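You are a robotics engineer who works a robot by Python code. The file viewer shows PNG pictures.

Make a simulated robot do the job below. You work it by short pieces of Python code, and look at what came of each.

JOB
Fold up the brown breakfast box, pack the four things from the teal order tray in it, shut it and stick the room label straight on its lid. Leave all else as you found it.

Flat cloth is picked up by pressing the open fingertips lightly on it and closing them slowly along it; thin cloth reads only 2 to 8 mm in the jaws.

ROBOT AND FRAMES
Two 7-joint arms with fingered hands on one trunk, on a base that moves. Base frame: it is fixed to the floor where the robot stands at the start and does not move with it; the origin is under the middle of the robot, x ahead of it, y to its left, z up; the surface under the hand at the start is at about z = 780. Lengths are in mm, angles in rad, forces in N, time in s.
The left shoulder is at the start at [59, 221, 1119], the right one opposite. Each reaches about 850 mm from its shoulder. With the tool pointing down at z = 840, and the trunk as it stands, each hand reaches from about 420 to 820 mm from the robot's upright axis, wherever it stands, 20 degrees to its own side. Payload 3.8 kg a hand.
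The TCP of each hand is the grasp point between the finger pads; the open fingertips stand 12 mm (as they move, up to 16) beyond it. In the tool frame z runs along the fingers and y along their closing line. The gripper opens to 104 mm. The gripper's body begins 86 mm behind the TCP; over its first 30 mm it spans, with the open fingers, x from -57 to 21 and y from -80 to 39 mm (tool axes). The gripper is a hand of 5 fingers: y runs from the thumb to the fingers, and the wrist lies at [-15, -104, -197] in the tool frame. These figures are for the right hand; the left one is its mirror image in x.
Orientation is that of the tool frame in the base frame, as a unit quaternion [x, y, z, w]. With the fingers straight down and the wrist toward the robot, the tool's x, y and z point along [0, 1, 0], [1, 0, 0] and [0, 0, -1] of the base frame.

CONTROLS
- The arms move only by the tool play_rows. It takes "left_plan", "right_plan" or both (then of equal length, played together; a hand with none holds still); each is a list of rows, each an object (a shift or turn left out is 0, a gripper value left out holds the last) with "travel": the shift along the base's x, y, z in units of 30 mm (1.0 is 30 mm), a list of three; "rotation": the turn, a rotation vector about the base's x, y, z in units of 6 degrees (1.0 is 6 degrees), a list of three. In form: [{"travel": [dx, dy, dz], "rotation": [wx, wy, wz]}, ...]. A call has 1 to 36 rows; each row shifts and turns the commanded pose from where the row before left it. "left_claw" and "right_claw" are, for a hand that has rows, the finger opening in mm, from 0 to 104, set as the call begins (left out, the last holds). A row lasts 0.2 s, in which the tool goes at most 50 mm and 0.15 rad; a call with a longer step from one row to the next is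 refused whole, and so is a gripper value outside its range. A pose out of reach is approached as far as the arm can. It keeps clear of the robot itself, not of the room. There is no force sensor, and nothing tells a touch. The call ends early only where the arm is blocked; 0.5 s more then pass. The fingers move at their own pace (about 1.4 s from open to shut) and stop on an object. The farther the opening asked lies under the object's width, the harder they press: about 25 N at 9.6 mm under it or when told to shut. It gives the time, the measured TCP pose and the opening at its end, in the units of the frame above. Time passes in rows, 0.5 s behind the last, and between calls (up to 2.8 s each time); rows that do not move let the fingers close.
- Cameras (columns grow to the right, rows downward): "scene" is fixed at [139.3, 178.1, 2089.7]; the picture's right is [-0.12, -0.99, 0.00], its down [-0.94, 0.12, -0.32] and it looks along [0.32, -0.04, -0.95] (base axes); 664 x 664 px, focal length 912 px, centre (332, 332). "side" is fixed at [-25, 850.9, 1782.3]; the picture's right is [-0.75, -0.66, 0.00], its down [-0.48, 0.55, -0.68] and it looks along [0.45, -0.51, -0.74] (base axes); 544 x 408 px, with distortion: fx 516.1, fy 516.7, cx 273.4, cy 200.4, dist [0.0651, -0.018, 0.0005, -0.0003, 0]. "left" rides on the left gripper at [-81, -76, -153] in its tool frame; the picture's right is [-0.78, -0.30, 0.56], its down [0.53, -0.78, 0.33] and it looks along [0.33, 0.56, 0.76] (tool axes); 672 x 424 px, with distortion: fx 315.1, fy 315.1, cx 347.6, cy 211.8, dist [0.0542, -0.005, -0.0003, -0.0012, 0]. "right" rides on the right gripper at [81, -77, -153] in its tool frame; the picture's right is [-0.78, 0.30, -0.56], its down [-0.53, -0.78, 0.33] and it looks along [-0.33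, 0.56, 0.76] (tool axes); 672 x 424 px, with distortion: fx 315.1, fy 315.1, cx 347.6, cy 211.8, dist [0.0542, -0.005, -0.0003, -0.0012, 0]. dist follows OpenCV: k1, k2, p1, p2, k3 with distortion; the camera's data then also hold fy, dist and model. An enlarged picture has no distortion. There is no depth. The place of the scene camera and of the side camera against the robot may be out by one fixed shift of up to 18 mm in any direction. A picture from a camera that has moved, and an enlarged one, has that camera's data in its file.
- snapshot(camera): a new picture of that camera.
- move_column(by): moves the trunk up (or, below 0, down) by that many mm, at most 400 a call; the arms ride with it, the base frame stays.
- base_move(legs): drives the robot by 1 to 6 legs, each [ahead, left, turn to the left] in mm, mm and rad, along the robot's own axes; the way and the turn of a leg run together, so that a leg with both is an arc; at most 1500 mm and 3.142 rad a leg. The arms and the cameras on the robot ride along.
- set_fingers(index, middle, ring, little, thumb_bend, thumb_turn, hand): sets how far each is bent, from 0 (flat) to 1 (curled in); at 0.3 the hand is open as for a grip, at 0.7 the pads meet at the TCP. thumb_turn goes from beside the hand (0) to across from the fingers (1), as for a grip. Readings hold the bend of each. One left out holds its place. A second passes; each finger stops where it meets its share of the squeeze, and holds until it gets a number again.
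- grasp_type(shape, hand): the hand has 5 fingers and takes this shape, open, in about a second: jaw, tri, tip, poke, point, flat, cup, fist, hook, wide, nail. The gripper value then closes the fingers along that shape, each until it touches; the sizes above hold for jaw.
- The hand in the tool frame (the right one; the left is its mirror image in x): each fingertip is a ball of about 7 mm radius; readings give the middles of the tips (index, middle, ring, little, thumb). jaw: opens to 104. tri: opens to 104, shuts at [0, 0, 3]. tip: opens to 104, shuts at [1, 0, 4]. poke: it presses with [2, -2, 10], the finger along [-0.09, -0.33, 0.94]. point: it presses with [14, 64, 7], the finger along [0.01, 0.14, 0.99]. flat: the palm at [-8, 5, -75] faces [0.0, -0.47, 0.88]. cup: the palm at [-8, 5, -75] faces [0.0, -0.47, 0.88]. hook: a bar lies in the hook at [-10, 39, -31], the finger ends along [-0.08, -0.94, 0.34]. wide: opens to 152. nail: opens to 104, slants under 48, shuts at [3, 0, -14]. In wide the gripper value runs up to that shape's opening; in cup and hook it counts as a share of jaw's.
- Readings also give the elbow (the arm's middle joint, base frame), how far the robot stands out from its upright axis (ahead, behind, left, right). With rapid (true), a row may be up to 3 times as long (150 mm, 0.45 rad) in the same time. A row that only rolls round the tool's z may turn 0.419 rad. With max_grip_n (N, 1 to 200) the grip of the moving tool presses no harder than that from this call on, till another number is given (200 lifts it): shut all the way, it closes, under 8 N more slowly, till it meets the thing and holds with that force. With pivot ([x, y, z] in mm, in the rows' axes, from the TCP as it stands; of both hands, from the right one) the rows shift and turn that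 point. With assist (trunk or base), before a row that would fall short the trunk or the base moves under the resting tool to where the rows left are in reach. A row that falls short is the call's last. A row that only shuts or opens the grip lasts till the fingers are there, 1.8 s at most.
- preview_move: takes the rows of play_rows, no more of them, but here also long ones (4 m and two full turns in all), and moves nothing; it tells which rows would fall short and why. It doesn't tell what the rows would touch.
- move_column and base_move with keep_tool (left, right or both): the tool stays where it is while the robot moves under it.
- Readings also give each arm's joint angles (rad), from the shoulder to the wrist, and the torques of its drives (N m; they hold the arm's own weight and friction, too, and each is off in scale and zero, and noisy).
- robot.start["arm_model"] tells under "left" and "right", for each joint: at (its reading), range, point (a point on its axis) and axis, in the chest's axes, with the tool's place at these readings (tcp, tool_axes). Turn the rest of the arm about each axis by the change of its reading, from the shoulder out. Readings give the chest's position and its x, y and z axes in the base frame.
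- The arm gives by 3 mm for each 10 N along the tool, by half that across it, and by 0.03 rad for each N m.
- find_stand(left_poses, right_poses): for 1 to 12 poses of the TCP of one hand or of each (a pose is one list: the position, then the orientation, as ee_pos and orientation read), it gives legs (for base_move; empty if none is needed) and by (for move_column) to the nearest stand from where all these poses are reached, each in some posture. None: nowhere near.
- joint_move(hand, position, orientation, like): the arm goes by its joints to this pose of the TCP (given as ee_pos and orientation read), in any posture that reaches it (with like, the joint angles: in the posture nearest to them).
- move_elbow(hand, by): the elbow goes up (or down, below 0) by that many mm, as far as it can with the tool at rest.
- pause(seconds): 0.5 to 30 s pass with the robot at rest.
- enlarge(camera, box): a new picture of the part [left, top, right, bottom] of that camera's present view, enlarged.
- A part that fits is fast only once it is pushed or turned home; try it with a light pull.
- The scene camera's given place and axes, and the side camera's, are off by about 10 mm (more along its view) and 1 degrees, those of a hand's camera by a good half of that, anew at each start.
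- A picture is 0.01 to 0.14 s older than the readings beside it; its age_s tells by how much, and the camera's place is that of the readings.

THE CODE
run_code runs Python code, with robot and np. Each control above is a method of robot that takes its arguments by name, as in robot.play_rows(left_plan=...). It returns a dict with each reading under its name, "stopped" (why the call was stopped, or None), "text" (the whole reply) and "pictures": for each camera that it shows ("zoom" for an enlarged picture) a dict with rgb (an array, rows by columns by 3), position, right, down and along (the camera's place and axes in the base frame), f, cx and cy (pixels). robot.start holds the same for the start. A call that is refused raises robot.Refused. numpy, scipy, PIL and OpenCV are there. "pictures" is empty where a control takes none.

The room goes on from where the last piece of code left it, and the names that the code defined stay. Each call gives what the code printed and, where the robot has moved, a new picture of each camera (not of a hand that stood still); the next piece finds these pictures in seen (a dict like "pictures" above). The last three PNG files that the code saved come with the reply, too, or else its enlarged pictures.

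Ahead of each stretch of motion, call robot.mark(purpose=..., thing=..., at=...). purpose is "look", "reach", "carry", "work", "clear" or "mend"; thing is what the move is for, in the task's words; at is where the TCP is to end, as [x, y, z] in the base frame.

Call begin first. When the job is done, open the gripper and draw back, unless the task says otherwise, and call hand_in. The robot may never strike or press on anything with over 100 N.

Request:
begin()

```text
The code runs in /workdir/runs/start0.
time_s: 0.0
left_ee_pos: [514.9, 302.8, 1041.9]
left_orientation: [0.707, 0.708, 0.0, 0.001]
left_gripper_width: 103.5
left_shape: jaw
left_bend: [0.3, 0.3, 0.3, 0.3, 0.3, 0.97]
left_fingertips: [[-6.3, 57.9, 2.9], [11.3, 59.3, 3.6], [28.0, 60.6, 0.1], [43.4, 57.1, -19.3], [0.2, -59.4, 2.1]]
left_joint angles: [0.995, 0.979, -0.272, 2.016, 1.016, -1.763, 0.525]
left_joint torques: [9.39, 4.12, 5.93, 1.82, -0.39, 1.03, -0.08]
left_elbow: [204.0, 459.7, 1025.6]
right_ee_pos: [578.1, -108.7, 999.1]
right_orientation: [0.707, 0.707, 0.0, 0.001]
right_gripper_width: 103.7
right_shape: jaw
right_bend: [0.3, 0.3, 0.3, 0.3, 0.3, 0.97]
right_fingertips: [[5.5, 58.2, 2.9], [-11.1, 59.6, 4.4], [-28.1, 58.8, -0.5], [-42.7, 56.9, -18.9], [0.2, -58.5, 2.4]]
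right_joint angles: [1.48, 0.644, -1.031, 1.806, -2.26, 1.63, -2.199]
right_joint torques: [21.46, 0.35, 7.81, 1.23, -0.47, -0.3, 0.05]
right_elbow: [301.0, -374.5, 1070.7]
trunk travel left (down, up): [-200.0, 256.0]
robot x, y, heading: [1.3, 2.3, -0.002]
stands out: [653.0, 316.0, 539.0, 453.0]
chest position: [20.9, 0.3, 1126.2]
chest axes: [[0.9851, 0.0, -0.1722], [0.0, 1.0, -0.0001], [0.1722, 0.0001, 0.9851]]
at 0 s; pictures: scene, right, left, side
```

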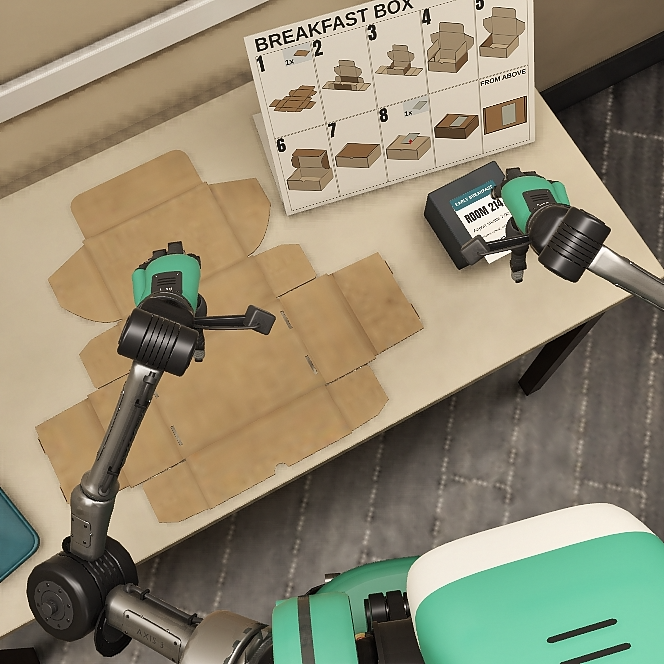

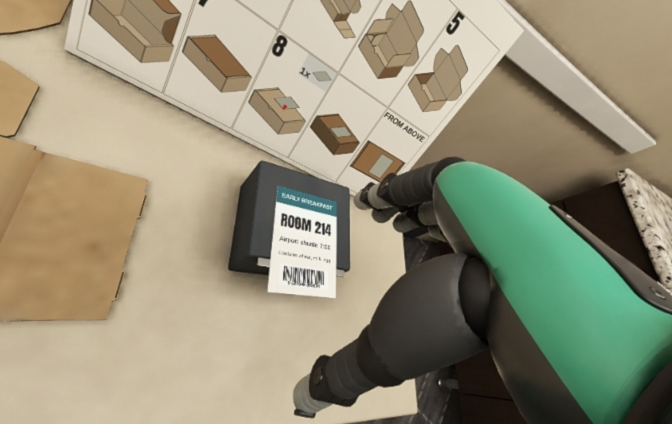

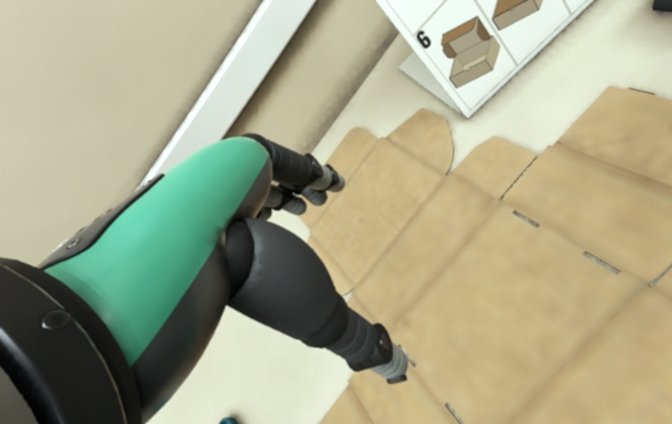

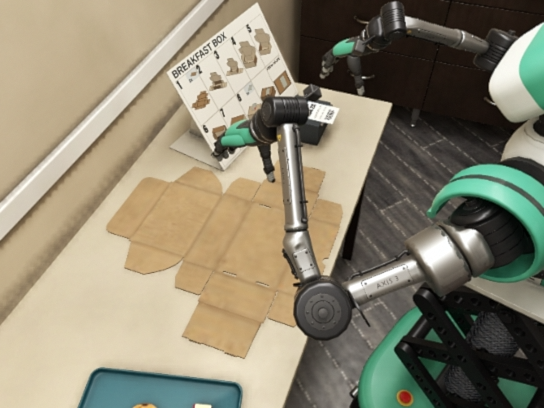

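```python
from PIL import Image
import cv2, json
def save(p,name): Image.fromarray(np.asarray(p['rgb']).astype('uint8')).save(name)
print(robot.start.keys())
print({k:v for k,v in robot.start['pictures']['scene'].items() if k!='rgb'})
print(json.dumps(robot.start['arm_model'],default=str))
r=robot.enlarge(camera='scene',box=[240,0,400,160]); save(r['pictures']['zoom'],'a.png')
r=robot.enlarge(camera='scene',box=[380,0,540,160]); save(r['pictures']['zoom'],'b.png')
r=robot.enlarge(camera='scene',box=[270,80,430,220]); save(r['pictures']['zoom'],'c.png')
print({k:v for k,v in r['pictures']['zoom'].items() if k!='rgb'}, r['pictures']['zoom']['rgb'].shape)
```

```text
dict_keys(['stopped', 'text', 'time_s', 'left_ee_pos', 'left_orientation', 'left_gripper_width', 'left_shape', 'left_bend', 'left_fingertips', 'left_joint angles', 'left_joint torques', 'left_elbow', 'right_ee_pos', 'right_orientation', 'right_gripper_width', 'right_shape', 'right_bend', 'right_fingertips', 'right_joint angles', 'right_joint torques', 'right_elbow', 'trunk travel left (down, up)', 'robot x, y, heading', 'stands out', 'chest position', 'chest axes', 'pictures', 'arm_model'])
{'position': array([ 139.3,  178.1, 2089.7]), 'right': array([-0.1231, -0.9924,  0.    ]), 'down': array([-0.9389,  0.1165, -0.3238]), 'along': array([ 0.3214, -0.0399, -0.9461]), 'f': 912.2, 'cx': 332.0, 'cy': 332.0, 'age_s': 0.128}
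{"left": {"at": [0.99519, 0.97878, -0.27262, 2.01498, 1.01526, -1.76243, 0.52552], "range": [[-1.15192, 2.96706], [-0.40143, 2.56563], [-2.56563, 2.56563], [0.03491, 2.51327], [-2.86234, 2.86234], [-2.00713, 2.00713], [-3.00197, 3.00197]], "point": [[39.6, 152.0, 0.2], [39.6, 221.0, 0.2], [80.7, 293.7, -26.4], [197.4, 458.9, -68.1], [265.3, 427.5, 11.2], [363.6, 317.7, 178.6], [403.8, 317.7, 141.0]], "axis": [[0.0, -1.0, -0.0001], [0.5441, 0.0, 0.839], [-0.4682, -0.8298, 0.3036], [0.524, -0.5374, -0.6607], [-0.4412, 0.4923, -0.7503], [-0.3426, -0.8652, -0.3662], [-0.7302, -0.0001, 0.6832]], "slides": [false, false, false, false, false, false, false], "tcp": [500.5, 302.7, 2.2], "tool_axes": [[-0.0002, 1.0, -0.0001], [0.9851, 0.0002, 0.172], [0.172, 0.0, -0.9851]]}, "right": {"at": [1.48091, 0.64403, -1.03201, 1.80607, -2.2595, 1.62926, -2.19946], "range": [[-1.15192, 2.96706], [-0.40143, 2.56563], [-2.56563, 2.56563], [0.03491, 2.51327], [-2.86234, 2.86234], [-2.00713, 2.00713], [-3.00197, 3.00197]], "point": [[39.6, -152.1, 0.2], [39.6, -221.2, 0.2], [109.4, -273.8, -6.1], [288.8, -376.2, -7.0], [353.1, -304.0, 43.4], [433.0, -123.9, 147.9], [473.2, -123.9, 110.4]], "axis": [[0.0, -1.0, -0.0001], [-0.0895, 0.0001, -0.996], [0.7964, -0.6005, -0.0716], [-0.23, -0.4103, 0.8825], [0.3583, 0.8074, 0.4688], [-0.5525, 0.5881, -0.5907], [0.7304, 0.0001, -0.6831]], "slides": [false, false, false, false, false, false, false], "tcp": [569.9, -108.9, -28.4], "tool_axes": [[-0.0001, 1.0, 0.0001], [0.9851, 0.0, 0.1722], [0.1722, 0.0001, -0.9851]]}}
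{'position': array([ 139.3,  178.1, 2089.7]), 'right': array([-0.1231, -0.9924,  0.    ]), 'down': array([-0.9389,  0.1165, -0.3238]), 'along': array([ 0.3214, -0.0399, -0.9461]), 'f': 3785.5, 'cx': 257.3, 'cy': 1087.3, 'age_s': 0.128} (664, 664, 3)
at 0 s; pictures: a.png, b.png, c.png
```

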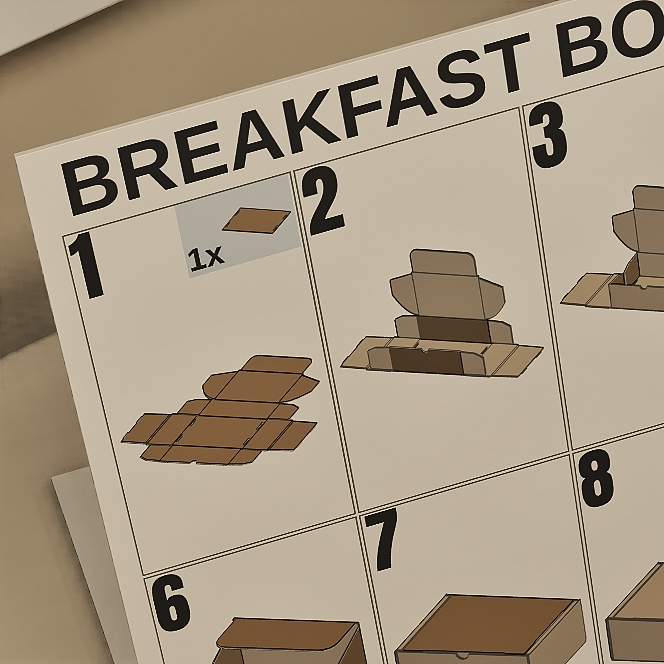

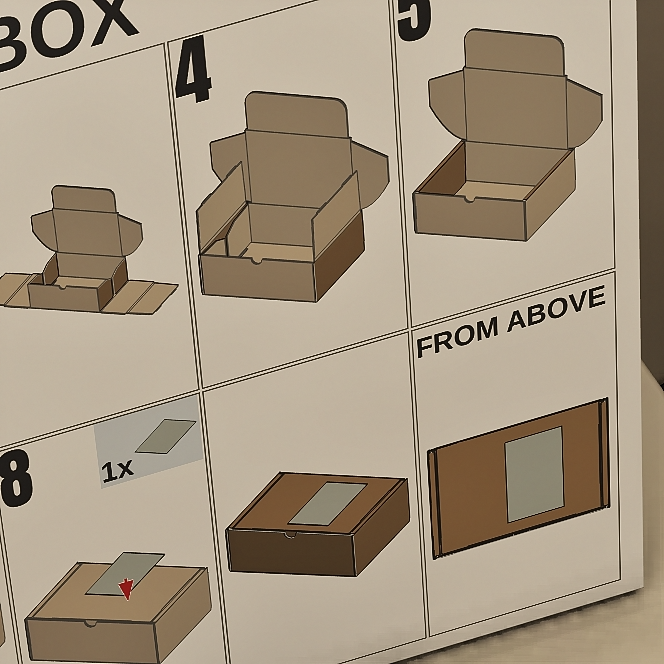

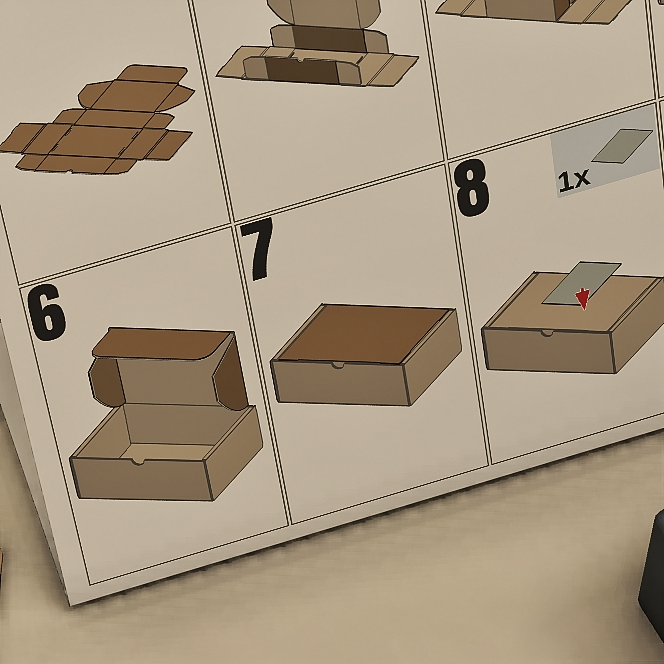

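```python
r=robot.enlarge(camera='scene',box=[315,35,425,110]); save(r['pictures']['zoom'],'a.png')
r=robot.enlarge(camera='scene',box=[420,0,530,110]); save(r['pictures']['zoom'],'b.png')
r=robot.enlarge(camera='scene',box=[275,110,385,220]); save(r['pictures']['zoom'],'c.png')
```

```text
at 0 s; pictures: a.png, b.png, c.png
```

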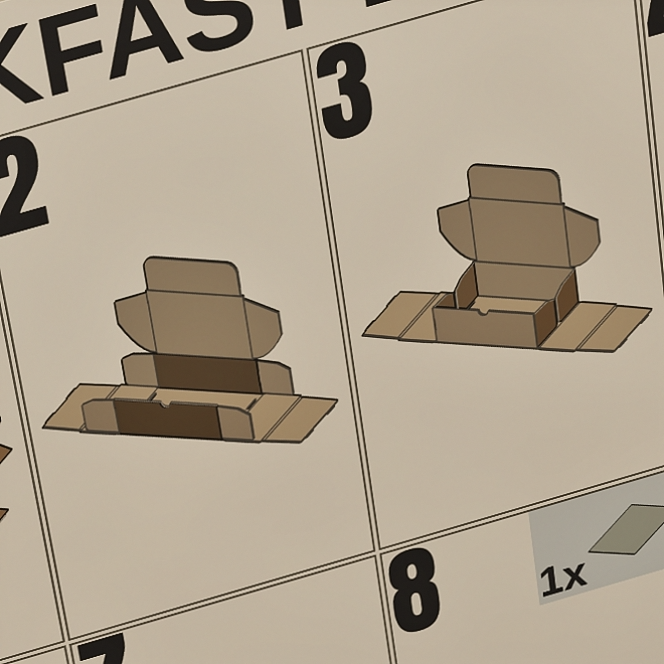

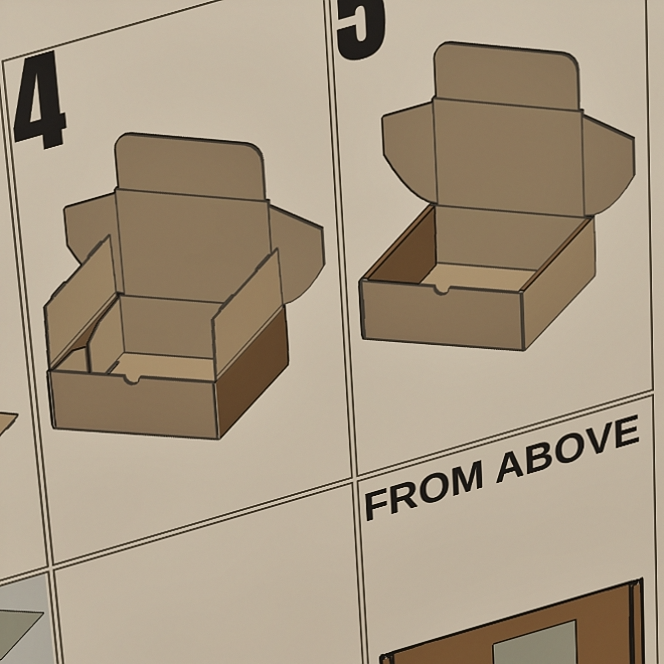

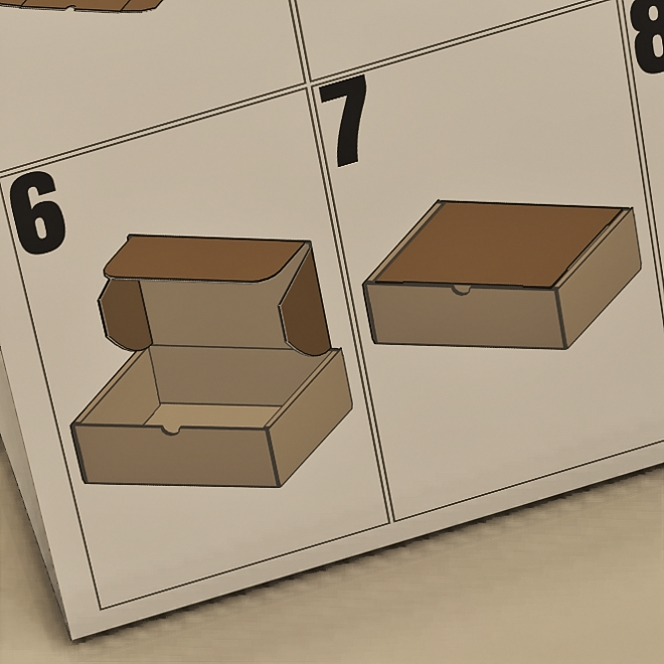

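```python
Z={}
for n,b in zip('abc',[[230,220,440,430],[20,330,240,550],[40,130,280,370]]):
    r=robot.enlarge(camera='scene',box=b); save(r['pictures']['zoom'],n+'.png'); Z[n]=r['pictures']['zoom']
```

```text
at 0 s; pictures: a.png, b.png, c.png
```

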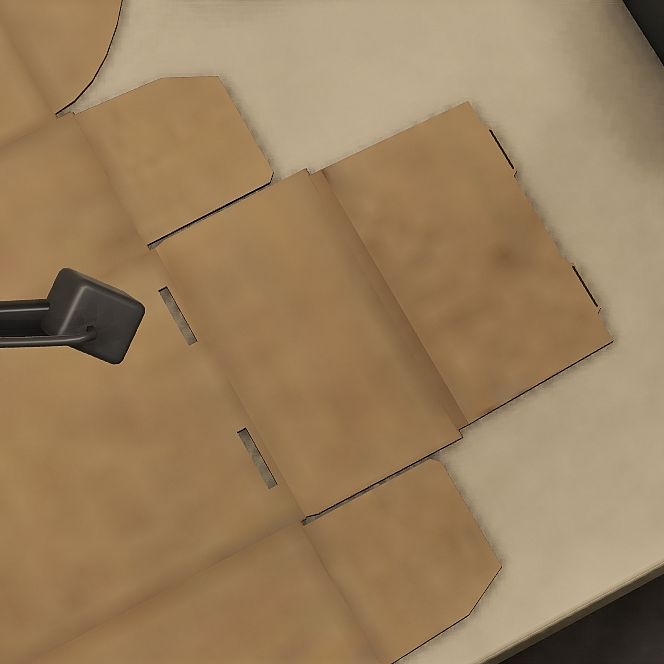

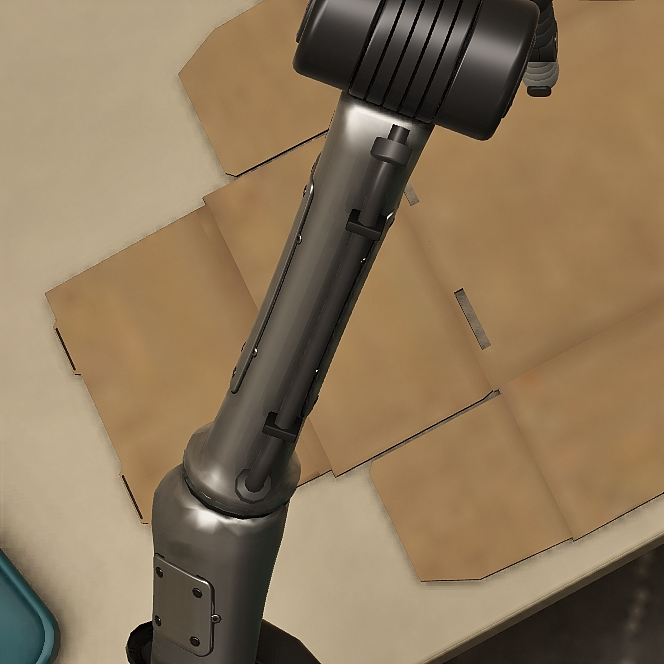

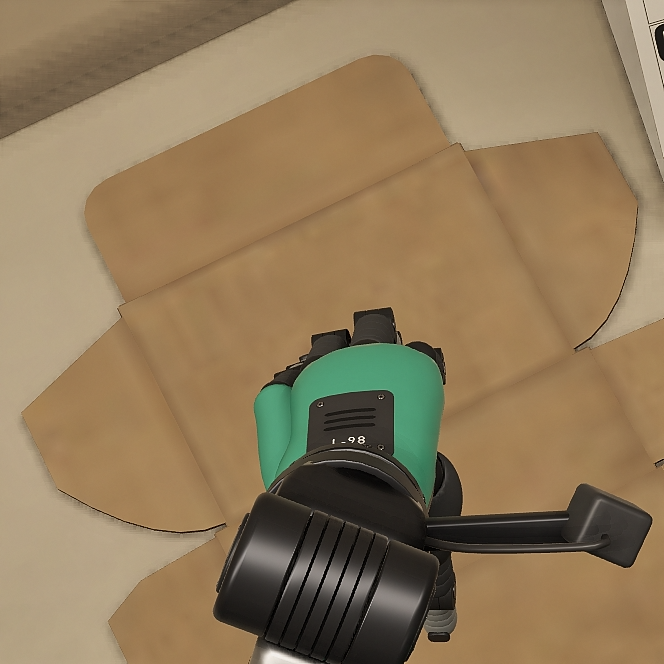

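```python
from scipy.spatial.transform import Rotation as Rot
np.set_printoptions(precision=1,suppress=True,linewidth=160)
def Kd(p):
    K=np.array([[p['f'],0,p['cx']],[0,p.get('fy',p['f']),p['cy']],[0,0,1.]]); d=np.array(p.get('dist',[0,0,0,0,0]),float); return K,d
def Rc(p): return np.array([p['right'],p['down'],p['along']],float)
def ray(p,u,v):
    K,d=Kd(p); x=cv2.undistortPoints(np.array([[[u,v]]],float),K,d)[0,0]
    r=Rc(p).T@np.array([x[0],x[1],1]); return np.array(p['position'],float), r/np.linalg.norm(r)
def onz(p,u,v,z=782):
    o,r=ray(p,u,v); return o+r*(z-o[2])/r[2]
def proj(p,P):
    P=np.atleast_2d(np.array(P,float)); K,d=Kd(p); c=(P-np.array(p['position']))@Rc(p).T
    x=c[:,0]/c[:,2]; y=c[:,1]/c[:,2]; r2=x*x+y*y; k=1+d[0]*r2+d[1]*r2*r2+d[4]*r2**3
    xd=x*k+2*d[2]*x*y+d[3]*(r2+2*x*x); yd=y*k+d[2]*(r2+2*y*y)+2*d[3]*x*y
    o=np.stack([K[0,0]*xd+K[0,2],K[1,1]*yd+K[1,2]],1); o[(c[:,2]<1)|(r2>2.5)]=-9999; return o
def tri(obs):
    A=np.zeros((3,3));b=np.zeros(3)
    rs=[ray(*o) for o in obs]
    for o,r in rs:
        M=np.eye(3)-np.outer(r,r);A+=M;b+=M@o
    P=np.linalg.solve(A,b); return P,[round(float(np.linalg.norm(np.cross(P-o,r))),1) for o,r in rs]
S0=robot.start['pictures']
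print({k:v for k,v in S0['left'].items() if k!='rgb'})
print({k:v for k,v in S0['side'].items() if k!='rgb'})
pts={'a':{'FRcorner':(304,521),'BRcorner':(149,246),'backtopR':(74,112),'sideR_b':(307,169),'sideR_f':(462,437),'innerR_b':(469,101),'innerR_f':(613,342),'inner0_b':(323,169),'inner0_f':(466,426),'slot1a':(164,289),'slot1b':(193,343),'slot2a':(242,430),'slot2b':(273,487),'fronttopR':(392,663),'earFR1':(436,458),'earFR2':(502,568),'earFR3':(469,615),'earBR1':(273,178),'earBR2':(219,76),'earBR3':(162,78),'tab1a':(491,130),'tab1b':(516,173),'tab2a':(574,264),'tab2b':(599,308),'tabedge':(664,563)},
'b':{'FLcorner':(498,392),'fronttopL':(575,540),'sideL_f':(336,476),'sideL_b':(203,197),'innerL_b':(46,293),'slot2a':(459,291),'slot2b':(486,348),'earFL1':(371,463),'earFL2':(421,581),'earFL3':(481,579),'tabedge1':(664,531),'tabedge2':(420,662)},
'c':{'lidTL':(119,305),'lidTR':(461,143),'lidBL':(226,525),'lidBR':(575,348),'wingL1':(22,412),'wingL2':(57,488),'wingR1':(597,132),'wingR2':(637,204),'tuckL':(105,180),'tuckR':(365,57),'tuck0L':(126,302),'tuck0R':(451,146)}}
W={}
for n in pts:
    for k,(u,v) in pts[n].items():
        W[n+k]=onz(Z[n],u,v); print(n,k,W[n+k])
```

```text
{'position': array([ 438.5,  221.2, 1195.4]), 'right': array([-0.3, -0.8, -0.6]), 'down': array([-0.8,  0.5, -0.3]), 'along': array([ 0.6,  0.3, -0.8]), 'f': 315.1, 'cx': 347.6, 'cy': 211.8, 'fy': 315.1, 'dist': array([ 0.1, -0. , -0. , -0. ,  0. ]), 'model': 'radial', 'age_s': 0.113}
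{'position': array([ -25. ,  850.9, 1782.3]), 'right': array([-0.8, -0.7,  0. ]), 'down': array([-0.5,  0.6, -0.7]), 'along': array([ 0.4, -0.5, -0.7]), 'f': 516.1, 'cx': 273.4, 'cy': 200.4, 'fy': 516.7, 'dist': array([ 0.1, -0. ,  0. , -0. ,  0. ]), 'model': 'radial', 'age_s': 0.119}
a FRcorner [502.3 141.8 782. ]
a BRcorner [649.  199.7 782. ]
a backtopR [723.9 229.1 782. ]
a sideR_b [679.6 118.7 782. ]
a sideR_f [534.1  62.4 782. ]
a innerR_b [705.8  34.8 782. ]
a innerR_f [572.5 -16.2 782. ]
a inner0_b [678.6 110.9 782. ]
a inner0_f [539.3  59.7 782. ]
a slot1a [625.9 194.8 782. ]
a slot1b [596.8 183.9 782. ]
a slot2a [550.4 165.6 782. ]
a slot2b [520.6 154.3 782. ]
a fronttopR [429.8 109.7 782. ]
a earFR1 [525.3  76.  782. ]
a earFR2 [468.4  52.7 782. ]
a earFR3 [447.9  71.2 782. ]
a earBR1 [676.9 135.8 782. ]
a earBR2 [734.4 155.9 782. ]
a earBR3 [736.8 184.1 782. ]
a tab1a [689.1  26.3 782. ]
a tab1b [664.9  17.4 782. ]
a tab2a [614.3  -3.6 782. ]
a tab2b [590.4 -12.2 782. ]
a tabedge [461.4 -22.8 782. ]
b FLcorner [415.7 358.  782. ]
b fronttopL [341.1 327.  782. ]
b sideL_f [385.1 437.1 782. ]
b sideL_b [529.9 494.7 782. ]
b innerL_b [491.1 572.  782. ]
b slot2a [467.4 373.2 782. ]
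b slot2b [437.8 362.2 782. ]
b earFL1 [389.2 420.3 782. ]
b earFL2 [331.  400.1 782. ]
b earFL3 [328.4 372.2 782. ]
b tabedge1 [340.1 285.  782. ]
b tabedge2 [293.9 402.9 782. ]
c lidTL [782.7 492.  782. ]
c lidTR [861.5 291.4 782. ]
c lidBL [642.5 438.3 782. ]
c lidBR [724.4 237.8 782. ]
c wingL1 [723.7 548.1 782. ]
c wingL2 [675.8 530.  782. ]
c wingR1 [859.  212.3 782. ]
c wingR2 [809.8 194.  782. ]
c tuckL [863.  497.2 782. ]
c tuckR [925.  342.9 782. ]
c tuck0L [784.1 488.  782. ]
c tuck0R [860.3 297.3 782. ]
at 0 s; pictures: none, as the robot has not moved
```

```python
th=np.arctan2(502.3-415.7,358-141.8); print(np.degrees(th))
BO=np.array([(649+415.7)/2,(199.7+358)/2,780.]); BT=th
def BR(): 
    c,s=np.cos(BT),np.sin(BT); return np.array([[c,-s,0],[s,c,0],[0,0,1]])
def b2w(p): return np.array(p,float)@BR().T+BO
def w2b(p): return (np.array(p,float)-BO)@BR()
for k in W: print(k,w2b(W[k]))
def rect(p,z=2,xr=(-250,450),yr=(-600,750),s=0.8,grid=50):
    xs=np.arange(xr[1],xr[0],-1/s); ys=np.arange(yr[1],yr[0],-1/s)
    X,Y=np.meshgrid(xs,ys,indexing='ij'); P=b2w(np.stack([X.ravel(),Y.ravel(),np.full(X.size,z)],1))
    uv=proj(p,P).reshape(X.shape+(2,)).astype('float32')
    im=cv2.remap(np.asarray(p['rgb']).astype('uint8'),uv[...,0],uv[...,1],cv2.INTER_CUBIC)
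    if grid:
        ov=im.copy()
        for x in np.arange(np.ceil(xr[0]/grid)*grid,xr[1],grid):
            r=int(round((xr[1]-x)*s)); cv2.line(ov,(0,r),(im.shape[1],r),(0,0,255),1); cv2.putText(im,str(int(x)),(2,r-2),0,0.35,(0,0,255),1);cv2.putText(ov,str(int(x)),(2,r-2),0,0.35,(0,0,255),1)
        for y in np.arange(np.ceil(yr[0]/grid)*grid,yr[1],grid):
            c=int(round((yr[1]-y)*s)); cv2.line(ov,(c,0),(c,im.shape[0]),(0,0,255),1); cv2.putText(im,str(int(y)),(c+2,10),0,0.35,(0,0,255),1);cv2.putText(ov,str(int(y)),(c+2,10),0,0.35,(0,0,255),1)
        im=cv2.addWeighted(im,0.75,ov,0.25,0)
    return im
Image.fromarray(rect(S0['scene'])).save('a.png');Image.fromarray(rect(S0['side'])).save('b.png');Image.fromarray(rect(S0['left'],xr=(-250,450),yr=(-400,400),s=1.2)).save('c.png')
```

```text
21.828819361240445
aFRcorner [ -78.8 -116.1    2. ]
aBRcorner [  78.8 -116.8    2. ]
abacktopR [ 159.3 -117.4    2. ]
asideR_b [  77.1 -203.4    2. ]
asideR_f [ -78.8 -201.6    2. ]
ainnerR_b [  70.3 -291.     2. ]
ainnerR_f [ -72.5 -288.8    2. ]
ainner0_b [  73.4 -210.3    2. ]
ainner0_f [ -75. -206.    2.]
aslot1a [  55.6 -112.8    2. ]
aslot1b [  24.5 -112.1    2. ]
aslot2a [ -25.3 -111.9    2. ]
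aslot2b [ -57.2 -111.3    2. ]
afronttopR [-158.1 -118.9    2. ]
aearFR1 [ -81.9 -185.7    2. ]
aearFR2 [-143.5 -186.1    2. ]
aearFR3 [-155.6 -161.4    2. ]
aearBR1 [  81.  -186.6    2. ]
aearBR2 [ 141.9 -189.3    2. ]
aearBR3 [ 154.6 -164.     2. ]
atab1a [  51.5 -292.7    2. ]
atab1b [  25.8 -292.     2. ]
atab2a [ -28.9 -292.7    2. ]
atab2b [ -54.3 -291.7    2. ]
atabedge [-178.  -253.7    2. ]
bFLcorner [-78.8 116.8   2. ]
bfronttopL [-159.6  115.8    2. ]
bsideL_f [-77.9 201.7   2. ]
bsideL_b [ 78.  201.2   2. ]
binnerL_b [ 70.7 287.4   2. ]
bslot2a [-25.2 111.7   2. ]
bslot2b [-56.8 112.5   2. ]
bearFL1 [-80.3 184.5   2. ]
bearFL2 [-141.8  187.5    2. ]
bearFL3 [-154.6  162.5    2. ]
btabedge1 [-176.1   77.2    2. ]
btabedge2 [-175.2  203.8    2. ]
clidTL [311.7 104.8   2. ]
clidTR [ 310.2 -110.8    2. ]
clidBL [161.5 107.    2. ]
clidBR [ 163.  -109.5    2. ]
cwingL1 [277.8 178.8   2. ]
cwingL2 [226.5 179.8   2. ]
cwingR1 [ 278.5 -183.2    2. ]
cwingR2 [ 226. -182.    2.]
ctuckL [388.1  79.8   2. ]
ctuckR [388.3 -86.6   2. ]
ctuck0L [311.5 100.5   2. ]
ctuck0R [ 311.3 -104.8    2. ]
at 0 s; pictures: a.png, b.png, c.png
```

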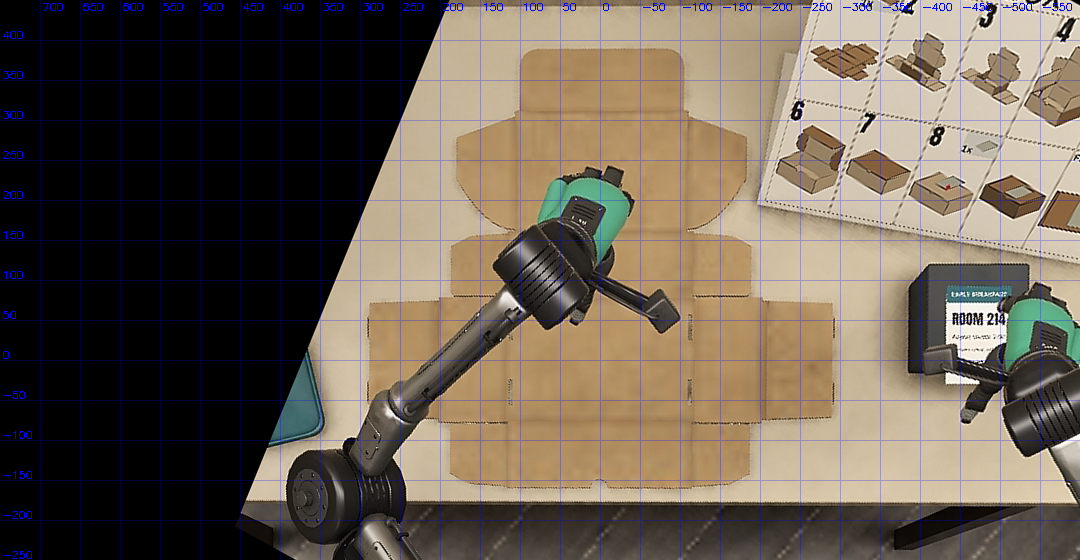

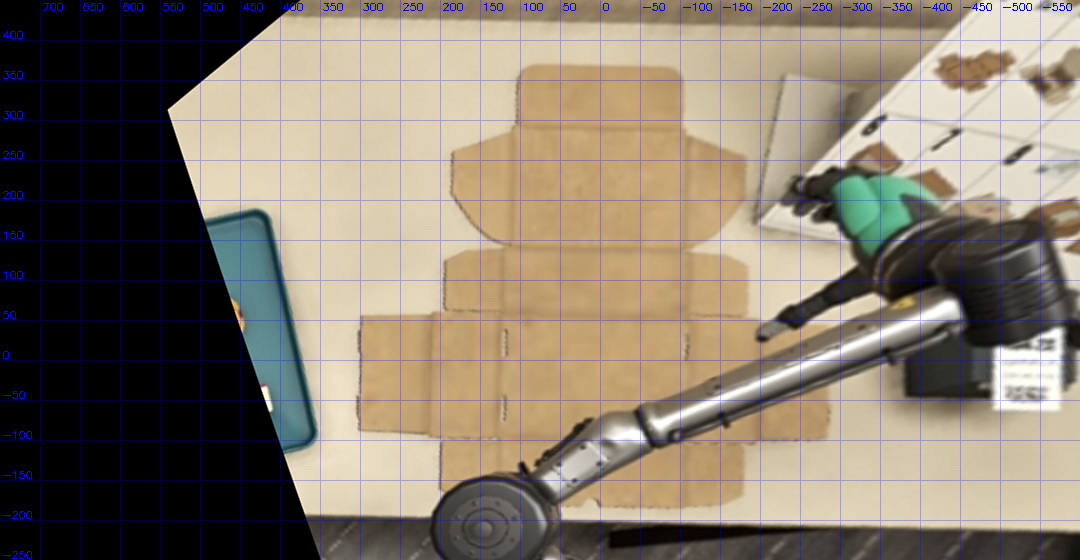

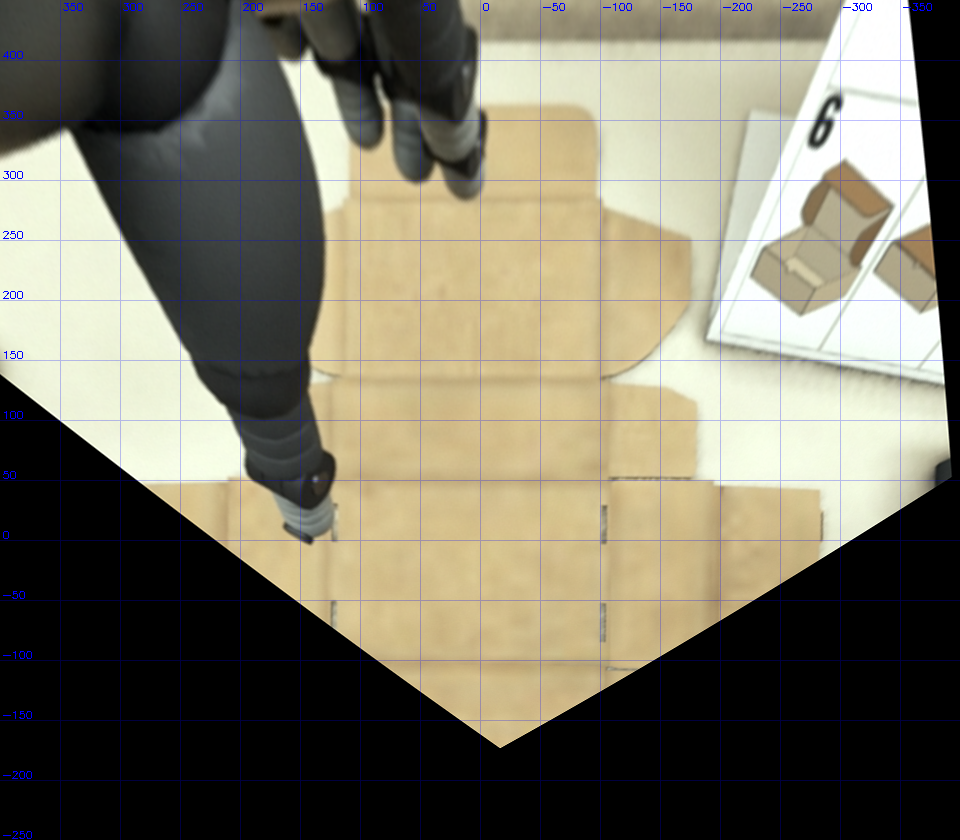

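```python
def zoom(cam,box,name=None):
    p=robot.enlarge(camera=cam,box=[int(b) for b in box])['pictures']['zoom']
    if name: save(p,name+'.png')
    return p
Z['r1']=zoom('right',[0,120,240,330],'a')
Z['r2']=zoom('right',[270,320,410,424],'b')
Z['r3']=zoom('right',[330,150,450,250],'c')
print({k:v for k,v in Z['r1'].items() if k!='rgb'},Z['r1']['rgb'].shape)
print(proj(Z['r2'],np.array(robot.start['right_ee_pos'])+Rot.from_quat(robot.start['right_orientation']).apply(robot.start['right_fingertips'])))
print(proj(Z['r3'],np.array(robot.start['right_ee_pos'])+Rot.from_quat(robot.start['right_orientation']).apply(robot.start['right_fingertips'])))
```

```text
{'position': array([ 499.6,  -27.5, 1153.5]), 'right': array([ 0.3, -0.8,  0.6]), 'down': array([-0.8, -0.5, -0.3]), 'along': array([ 0.6, -0.3, -0.8]), 'f': 641.9, 'cx': 678.6, 'cy': 184.8, 'age_s': 0.133} (422, 672, 3)
[[ 438.5 -532. ]
 [ 508.6 -481.2]
 [ 598.1 -434.3]
 [ 735.5 -414.2]
 [ 211.2  220.2]]
[[229.2 179.2]
 [299.8 230.3]
 [389.8 277.5]
 [528.1 297.7]
 [  0.6 936.2]]
at 0 s; pictures: a.png, b.png, c.png
```

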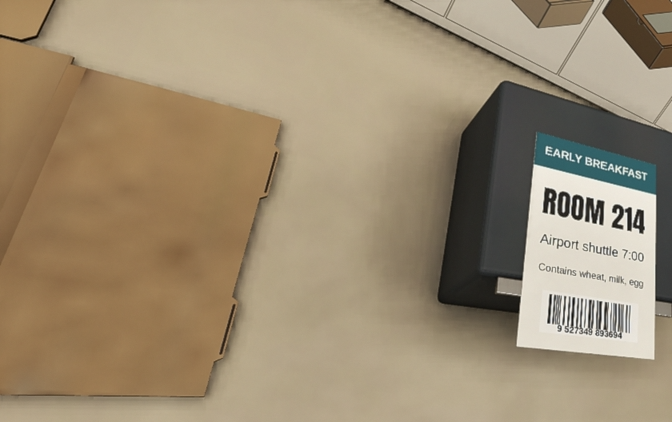

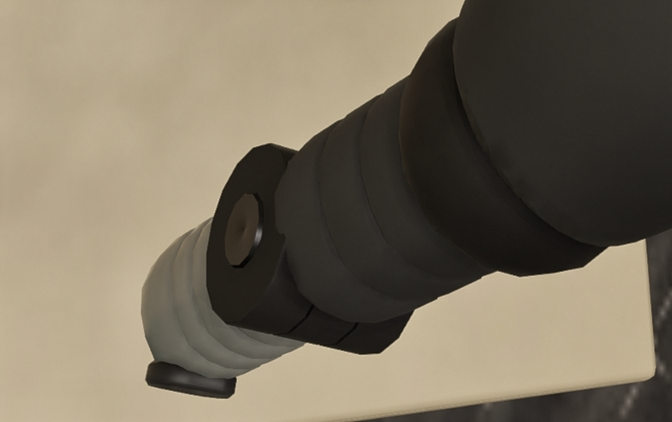

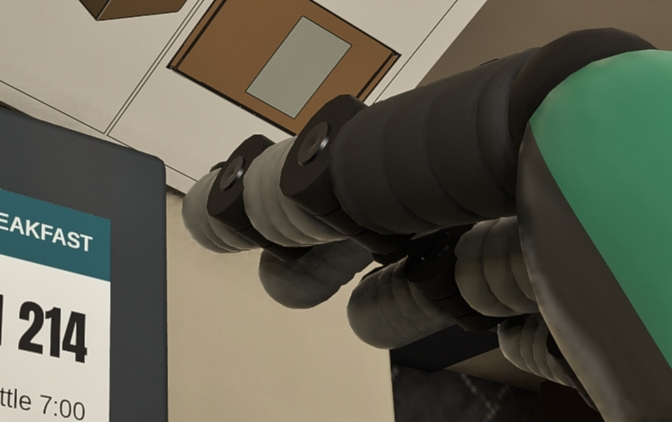

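```python
Z['l1']=zoom('left',[330,70,560,215],'a')
Z['l2']=zoom('left',[450,150,672,310],'b')
Z['l3']=zoom('left',[300,300,500,424],'c')
def tipsW(st,h): return np.array(st[h+'_ee_pos'])+Rot.from_quat(st[h+'_orientation']).apply(st[h+'_fingertips'])
for k in ['l1','l3']: print(proj(Z[k],tipsW(robot.start,'left')))
```

```text
[[   8.1  362.1]
 [ -46.5  398.9]
 [-106.7  426.6]
 [-207.6  446.6]
 [ 164.5  905.1]]
[[ 106.2 -348.2]
 [  43.1 -305.6]
 [ -26.3 -273.7]
 [-142.9 -250.5]
 [ 286.8  278.9]]
at 0 s; pictures: a.png, b.png, c.png
```

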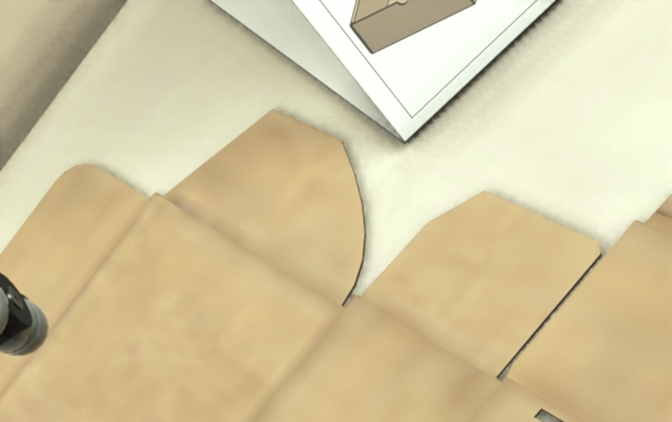

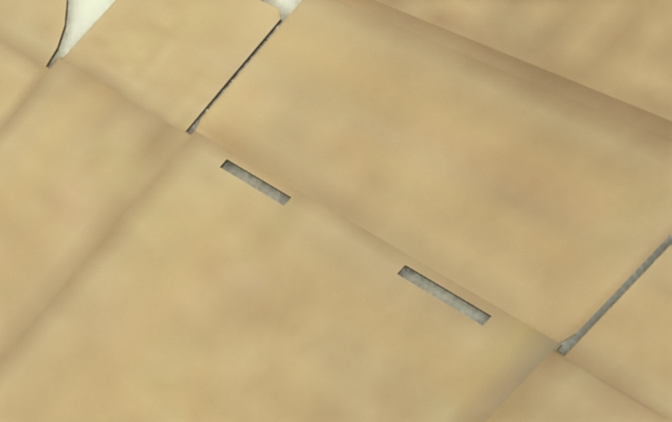

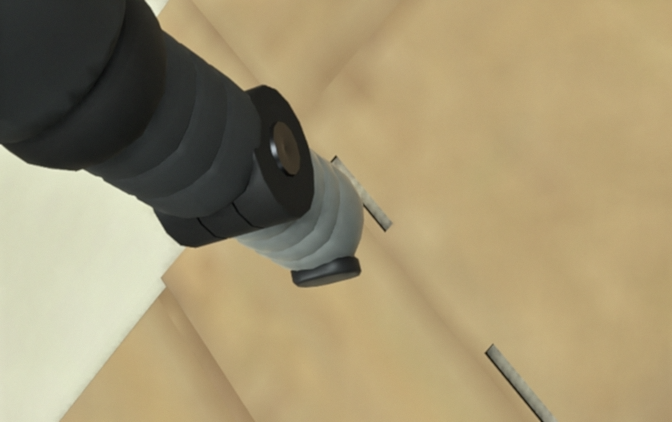

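```python
Z['s1']=zoom('scene',[430,160,560,290],'a')
Z['d1']=zoom('side',[190,100,330,205],'b')
Z['d2']=zoom('side',[290,20,410,110],'c')
print(proj(Z['s1'],tipsW(robot.start,'right')))
print(proj(Z['d1'],tipsW(robot.start,'left')))
print(proj(Z['d2'],tipsW(robot.start,'right')))
print(proj(Z['c'],tipsW(robot.start,'left')))
print(proj(Z['b'],tipsW(robot.start,'left')))
```

```text
[[341.9 316.7]
 [403.  307.2]
 [471.9 294.3]
 [543.9 262.7]
 [447.3 732.8]]
[[168.5 221.8]
 [144.1 238.2]
 [120.  248.4]
 [101.2 239.7]
 [322.5 328.3]]
[[150.9 272.3]
 [166.2 261.2]
 [185.6 241.9]
 [205.9 205.2]
 [323.5 347.5]]
[[425.7 440.3]
 [386.4 442.6]
 [347.5 441.4]
 [305.2 436.6]
 [431.  692.4]]
[[ 524.7 -123.4]
 [ 481.8 -120.9]
 [ 439.5 -122.2]
 [ 393.3 -127.4]
 [ 530.5  151.6]]
at 0 s; pictures: a.png, b.png, c.png
```

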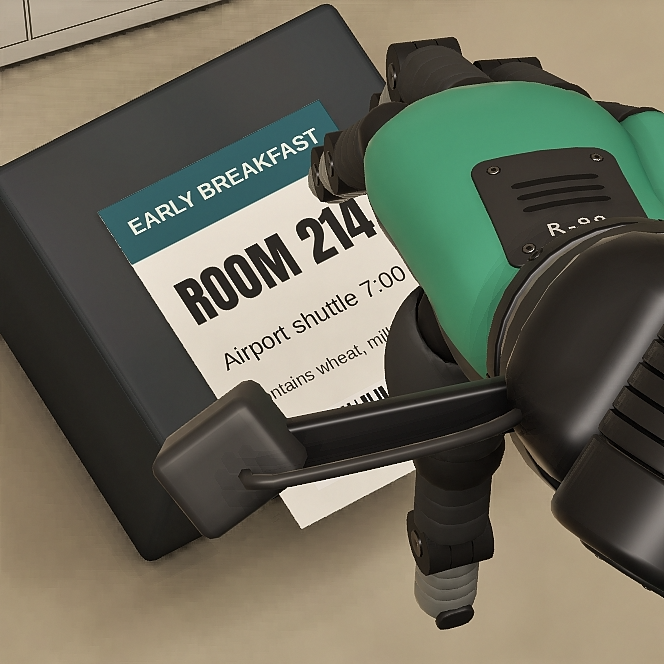

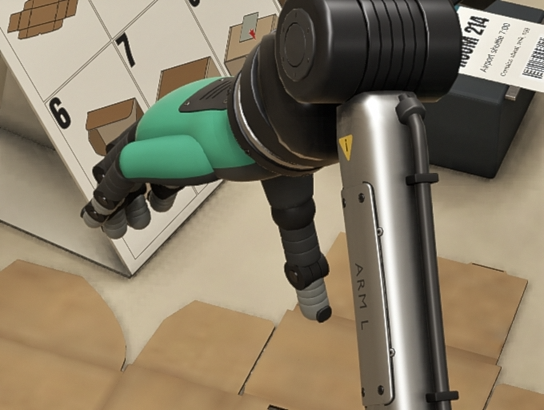

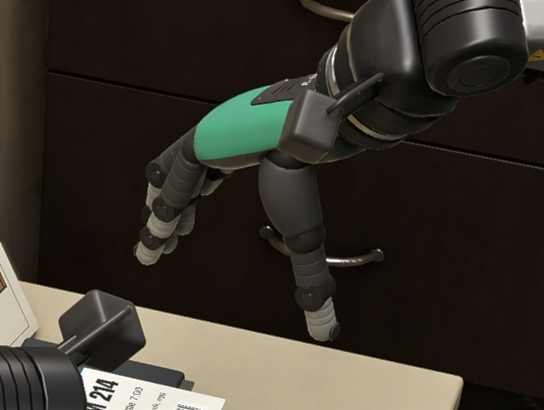

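```python
Z['d3']=zoom('side',[95,160,255,280],'a')
Z['d4']=zoom('side',[165,250,325,370],'b')
Z['d5']=zoom('side',[70,300,260,408],'c')
```

```text
at 0 s; pictures: a.png, b.png, c.png
```

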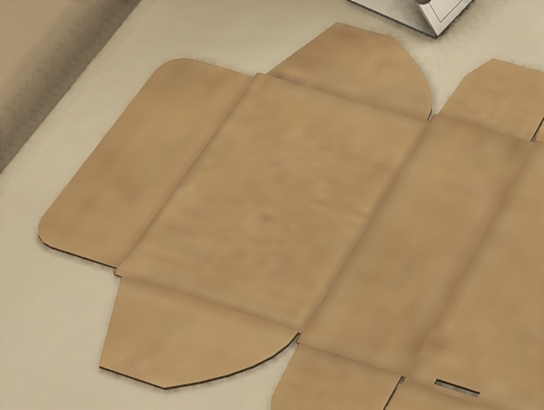

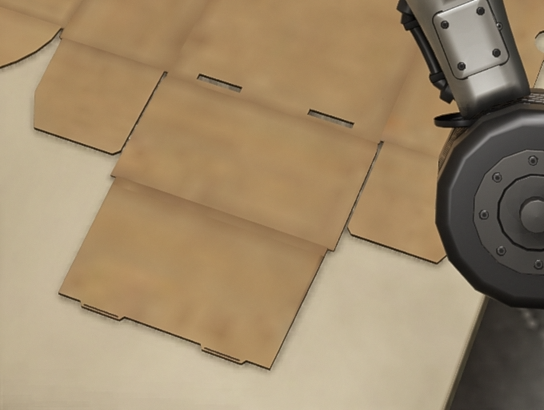

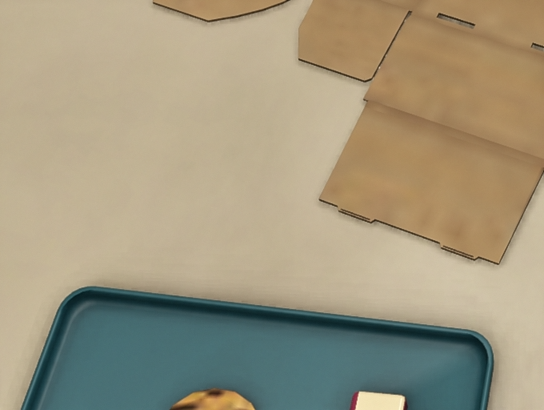

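```python
from scipy.optimize import least_squares
for k in ['a','b','c','s1']: Z[k]['cam']='scene'
for k in ['d1','d2','d3','d4','d5']: Z[k]['cam']='side'
for k in ['l1','l2','l3']: Z[k]['cam']='left'
for k in ['r1','r2','r3']: Z[k]['cam']='right'
OBS=[] # (pic, id, u, v, sigma_px)
def add(pid,**kw):
    for k,(u,v) in kw.items(): OBS.append((Z[k],pid,u,v,1.5))
add('wingR1',c=(597,132),l1=(274,110),d3=(336,22))
add('wingR2',c=(637,204),l1=(343,141),d3=(394,38))
add('lidTR',c=(461,143),l1=(157,193),d3=(257,72))
add('lidTL',c=(119,305),d3=(114,272))
add('wingL1',c=(22,412),d3=(99,366))
add('wingL2',c=(57,488),d3=(164,387))
add('lidBL',c=(226,525),d3=(299,333))
add('earBR2',a=(219,76),l1=(486,191),d3=(493,58))
add('BRc',a=(149,246),l1=(498,378),l2=(187,131))
add('FRc',a=(304,521),l2=(558,350))
add('sideRb',a=(307,169),l1=(637,221),r1=(74,57))
add('slotR1',a=(178,316),l2=(256,182))
add('slotR2',a=(257,458),l2=(444,295))
add('innerRb',a=(469,101),r1=(280,120))
add('innerRf',a=(613,342),r1=(206,396),d1=(527,279))
add('sideLb',b=(203,197),l3=(161,278),d4=(111,176))
add('sideLf',b=(336,476),d4=(332,250))
add('slotL2a',b=(459,291),l3=(490,348),d4=(310,112))
add('innerLb',b=(46,293),d4=(59,293))
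add('earFL2',b=(421,581),d4=(437,261))
add('earBL2',b=(179,74),d4=(35,127))
add('labTL',s1=(100,211),r1=(536,132))
add('labTR',s1=(320,100),r1=(657,151))
add('labBL',s1=(303,528),r1=(517,346))
KNOWN={}
tl=tipsW(robot.start,'left'); tr=tipsW(robot.start,'right')
for i in range(5): KNOWN['L0_%d'%i]=tl[i]; KNOWN['R0_%d'%i]=tr[i]
def addk(pid,s,**kw):
    for k,(u,v) in kw.items(): OBS.append((Z[k],pid,u,v,s))
addk('R0_4',4,s1=(446,594)); addk('R0_4',2.5,d2=(322,327)); addk('R0_4',10,r2=(203,308))
addk('R0_0',2.5,d2=(148,253)); addk('R0_0',7,r3=(222,212)); addk('R0_1',7,r3=(298,272)); addk('R0_2',7,r3=(386,312))
addk('L0_4',3,b=(541,77),c=(440,621),d1=(315,307)); addk('L0_4',8,l3=(320,228)); addk('L0_0',6,l1=(15,323))
addk('L0_0',3,d1=(163,202));addk('L0_1',3,d1=(139,217));addk('L0_2',3,d1=(115,228))
CAMS=['scene','side','left','right']
CAL={c:np.zeros(6) for c in CAMS}
def corr(p,x=None):
    x=CAL[p['cam']] if x is None else x
    q=dict(p); R=Rc(p); U,_,Vt=np.linalg.svd(R); R=U@Vt
    q['position']=np.array(p['position'])+R.T@x[:3]
    R2=Rot.from_rotvec(x[3:]).as_matrix().T@R
    q['right'],q['down'],q['along']=R2; return q
PLANE={k:(782,1.5) for k in ['BRc','FRc','slotR1','slotR2','slotL2a']}
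def BA(verbose=True):
    ids=sorted({o[1] for o in OBS}); 
    P0=[]
    for i in ids:
        ob=[o for o in OBS if o[1]==i]
        P0.append(KNOWN[i] if i in KNOWN else tri([(corr(o[0]),o[2],o[3]) for o in ob])[0])
    x0=np.concatenate([np.concatenate([CAL[c] for c in CAMS]),np.ravel(P0)])
    def f(x,det=False):
        C={c:x[6*i:6*i+6] for i,c in enumerate(CAMS)}; P=dict(zip(ids,x[24:].reshape(-1,3))); r=[]
        cache={}
        for p,i,u,v,s in OBS:
            if id(p) not in cache: cache[id(p)]=corr(p,C[p['cam']])
            e=(proj(cache[id(p)],P[i])[0]-[u,v]); r+=list(e/s)
            if det and np.abs(e/s).max()>1.5: print('res',p['cam'],i,e)
        for c in CAMS:
            sp,sr=(12,0.012) if c in('scene','side') else (4,0.007)
            r+=list(C[c][:3]/sp)+list(C[c][3:]/sr)
        for i in ids:
            if i in KNOWN: r+=list((P[i]-KNOWN[i])/1.0)
            if i in PLANE: r.append((P[i][2]-PLANE[i][0])/PLANE[i][1])
        return np.array(r)
    s=least_squares(f,x0,x_scale='jac',loss='soft_l1'); f(s.x,True)
    for i,c in enumerate(CAMS): CAL[c]=s.x[6*i:6*i+6]; print(c,CAL[c][:3],np.degrees(CAL[c][3:]).round(2).tolist())
    return dict(zip(ids,s.x[24:].reshape(-1,3)))
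PP=BA()
for k in PP: print(k,PP[k])
```

```text
res right labTR [1.5 5.2]
scene [ 1.9 13.  -7. ] [-0.96, -0.2, 0.49]
side [6.7 7.2 2.3] [-0.17, -0.17, -0.32]
left [-3.1  7.2  1. ] [-0.32, -0.02, 0.33]
right [ 0.6 -7.   6.1] [-0.18, 0.26, 0.6]
BRc [612.  206.9 782. ]
FRc [466.  150.3 781.6]
L0_0 [ 573.   296.8 1039.3]
L0_1 [ 574.1  314.1 1038.4]
L0_2 [ 575.3  330.8 1041.8]
L0_4 [ 455.3  302.5 1039.6]
R0_0 [ 636.6 -103.   996.2]
R0_1 [ 637.4 -120.2  994.8]
R0_2 [ 636.9 -136.7  999.7]
R0_4 [ 519.7 -108.3  996.9]
earBL2 [560.9 511.1 781.9]
earBR2 [695.1 162.5 782.8]
earFL2 [297.2 409.5 782.3]
innerLb [459.  580.8 779.9]
innerRb [665.9  42.3 781.5]
innerRf [533.3  -8.1 783.1]
labBL [ 587.9 -102.7  878. ]
labTL [709.5 -70.4 840.8]
labTR [ 722.8 -133.8  869.5]
lidBL [607.9 444.8 781.5]
lidTL [746.8 496.8 782.1]
lidTR [822.8 296.7 781.8]
sideLb [496.3 502.6 780.6]
sideLf [352.1 446.6 780.1]
sideRb [641.8 125.8 780.9]
slotL2a [433.2 381.2 781.6]
slotR1 [574.2 196.6 782.1]
slotR2 [498.7 167.6 782.3]
wingL1 [689.7 553.9 781. ]
wingL2 [641.5 535.9 782.7]
wingR1 [818.4 217.4 782.7]
wingR2 [769.6 199.2 783.7]
at 0 s; pictures: none, as the robot has not moved
```

```python
PLANE={k:(782,30) for k in ['BRc','FRc','slotR1','slotR2','slotL2a']}
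PP=BA()
print(np.mean([PP[k][2] for k in ['BRc','FRc','slotR1','slotR2','slotL2a','lidBL','lidTL','lidTR','sideLb','sideRb']]))
PLANE={k:(782,2.5) for k in ['BRc','FRc','slotR1','slotR2','slotL2a']}
PP=BA()
W={}
for n in pts:
    for k,(u,v) in pts[n].items(): W[n+k]=onz(corr(Z[n]),u,v)
FR,FL,BRr=W['aFRcorner'],W['bFLcorner'],W['aBRcorner']
d=(W['binnerL_b']-W['ainnerR_b']); BT=np.arctan2(-d[0],d[1]); print(np.degrees(BT), np.degrees(np.arctan2(-(FL-FR)[0],(FL-FR)[1])))
BO=(FL+BRr)/2; BO[2]=780; print(BO)
for k in W: print(k,w2b(W[k])[:2])
print('robot',w2b([0,0,0]))
```

```text
res right labTR [1.5 5.2]
scene [ 2.1 13.9 -7.3] [-0.92, -0.21, 0.49]
side [7.  7.5 1.3] [-0.17, -0.19, -0.31]
left [-2.9  7.4  1.4] [-0.29, -0.02, 0.3]
right [ 0.5 -6.9  6.2] [-0.17, 0.29, 0.61]
781.6968103977046
res right labTR [1.5 5.2]
scene [ 1.9 13.3 -7.1] [-0.95, -0.2, 0.49]
side [6.8 7.3 2. ] [-0.17, -0.17, -0.32]
left [-3.   7.3  1.1] [-0.31, -0.02, 0.32]
right [ 0.5 -6.9  6.2] [-0.18, 0.27, 0.6]
21.128413532192436 21.253731762193155
[496.6 286.6 780. ]
aFRcorner [ -78.  -116.4]
aBRcorner [  78.5 -116.1]
abacktopR [ 158.4 -116.1]
asideR_b [  76.9 -202.1]
asideR_f [ -77.9 -201.5]
ainnerR_b [  70.2 -289. ]
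ainnerR_f [ -71.3 -288. ]
ainner0_b [  73.2 -209. ]
ainner0_f [ -74.1 -205.8]
aslot1a [  55.5 -112.2]
aslot1b [  24.6 -111.7]
aslot2a [ -24.9 -111.8]
aslot2b [ -56.5 -111.5]
afronttopR [-156.9 -119.8]
aearFR1 [ -81.  -185.6]
aearFR2 [-142.2 -186.6]
aearFR3 [-154.3 -162.1]
aearBR1 [  80.8 -185.4]
aearBR2 [ 141.  -187.6]
aearBR3 [ 153.6 -162.4]
atab1a [  51.6 -290.9]
atab1b [  26.1 -290.4]
atab2a [ -28.2 -291.5]
atab2b [ -53.3 -290.8]
atabedge [-176.4 -254. ]
bFLcorner [-78.5 116.1]
bfronttopL [-159.2  114.7]
bsideL_f [-77.8 201. ]
bsideL_b [ 77.5 201.2]
binnerL_b [ 70.2 287.6]
bslot2a [-25.1 111.3]
bslot2b [-56.6 111.9]
bearFL1 [-80.2 183.8]
bearFL2 [-141.6  186.6]
bearFL3 [-154.3  161.4]
btabedge1 [-175.5   76. ]
btabedge2 [-175.   202.8]
clidTL [309.4 105.9]
clidTR [ 307.6 -108.5]
clidBL [160.6 107.4]
clidBR [ 162.  -108.3]
cwingL1 [275.9 179.6]
cwingL2 [225.1 180.4]
cwingR1 [ 276.1 -180.6]
cwingR2 [ 224.3 -179.7]
ctuckL [385.   81.4]
ctuckR [384.7 -84. ]
ctuck0L [309.2 101.7]
ctuck0R [ 308.7 -102.6]
robot [-566.5  -88.3 -780. ]
at 0 s; pictures: none, as the robot has not moved
```

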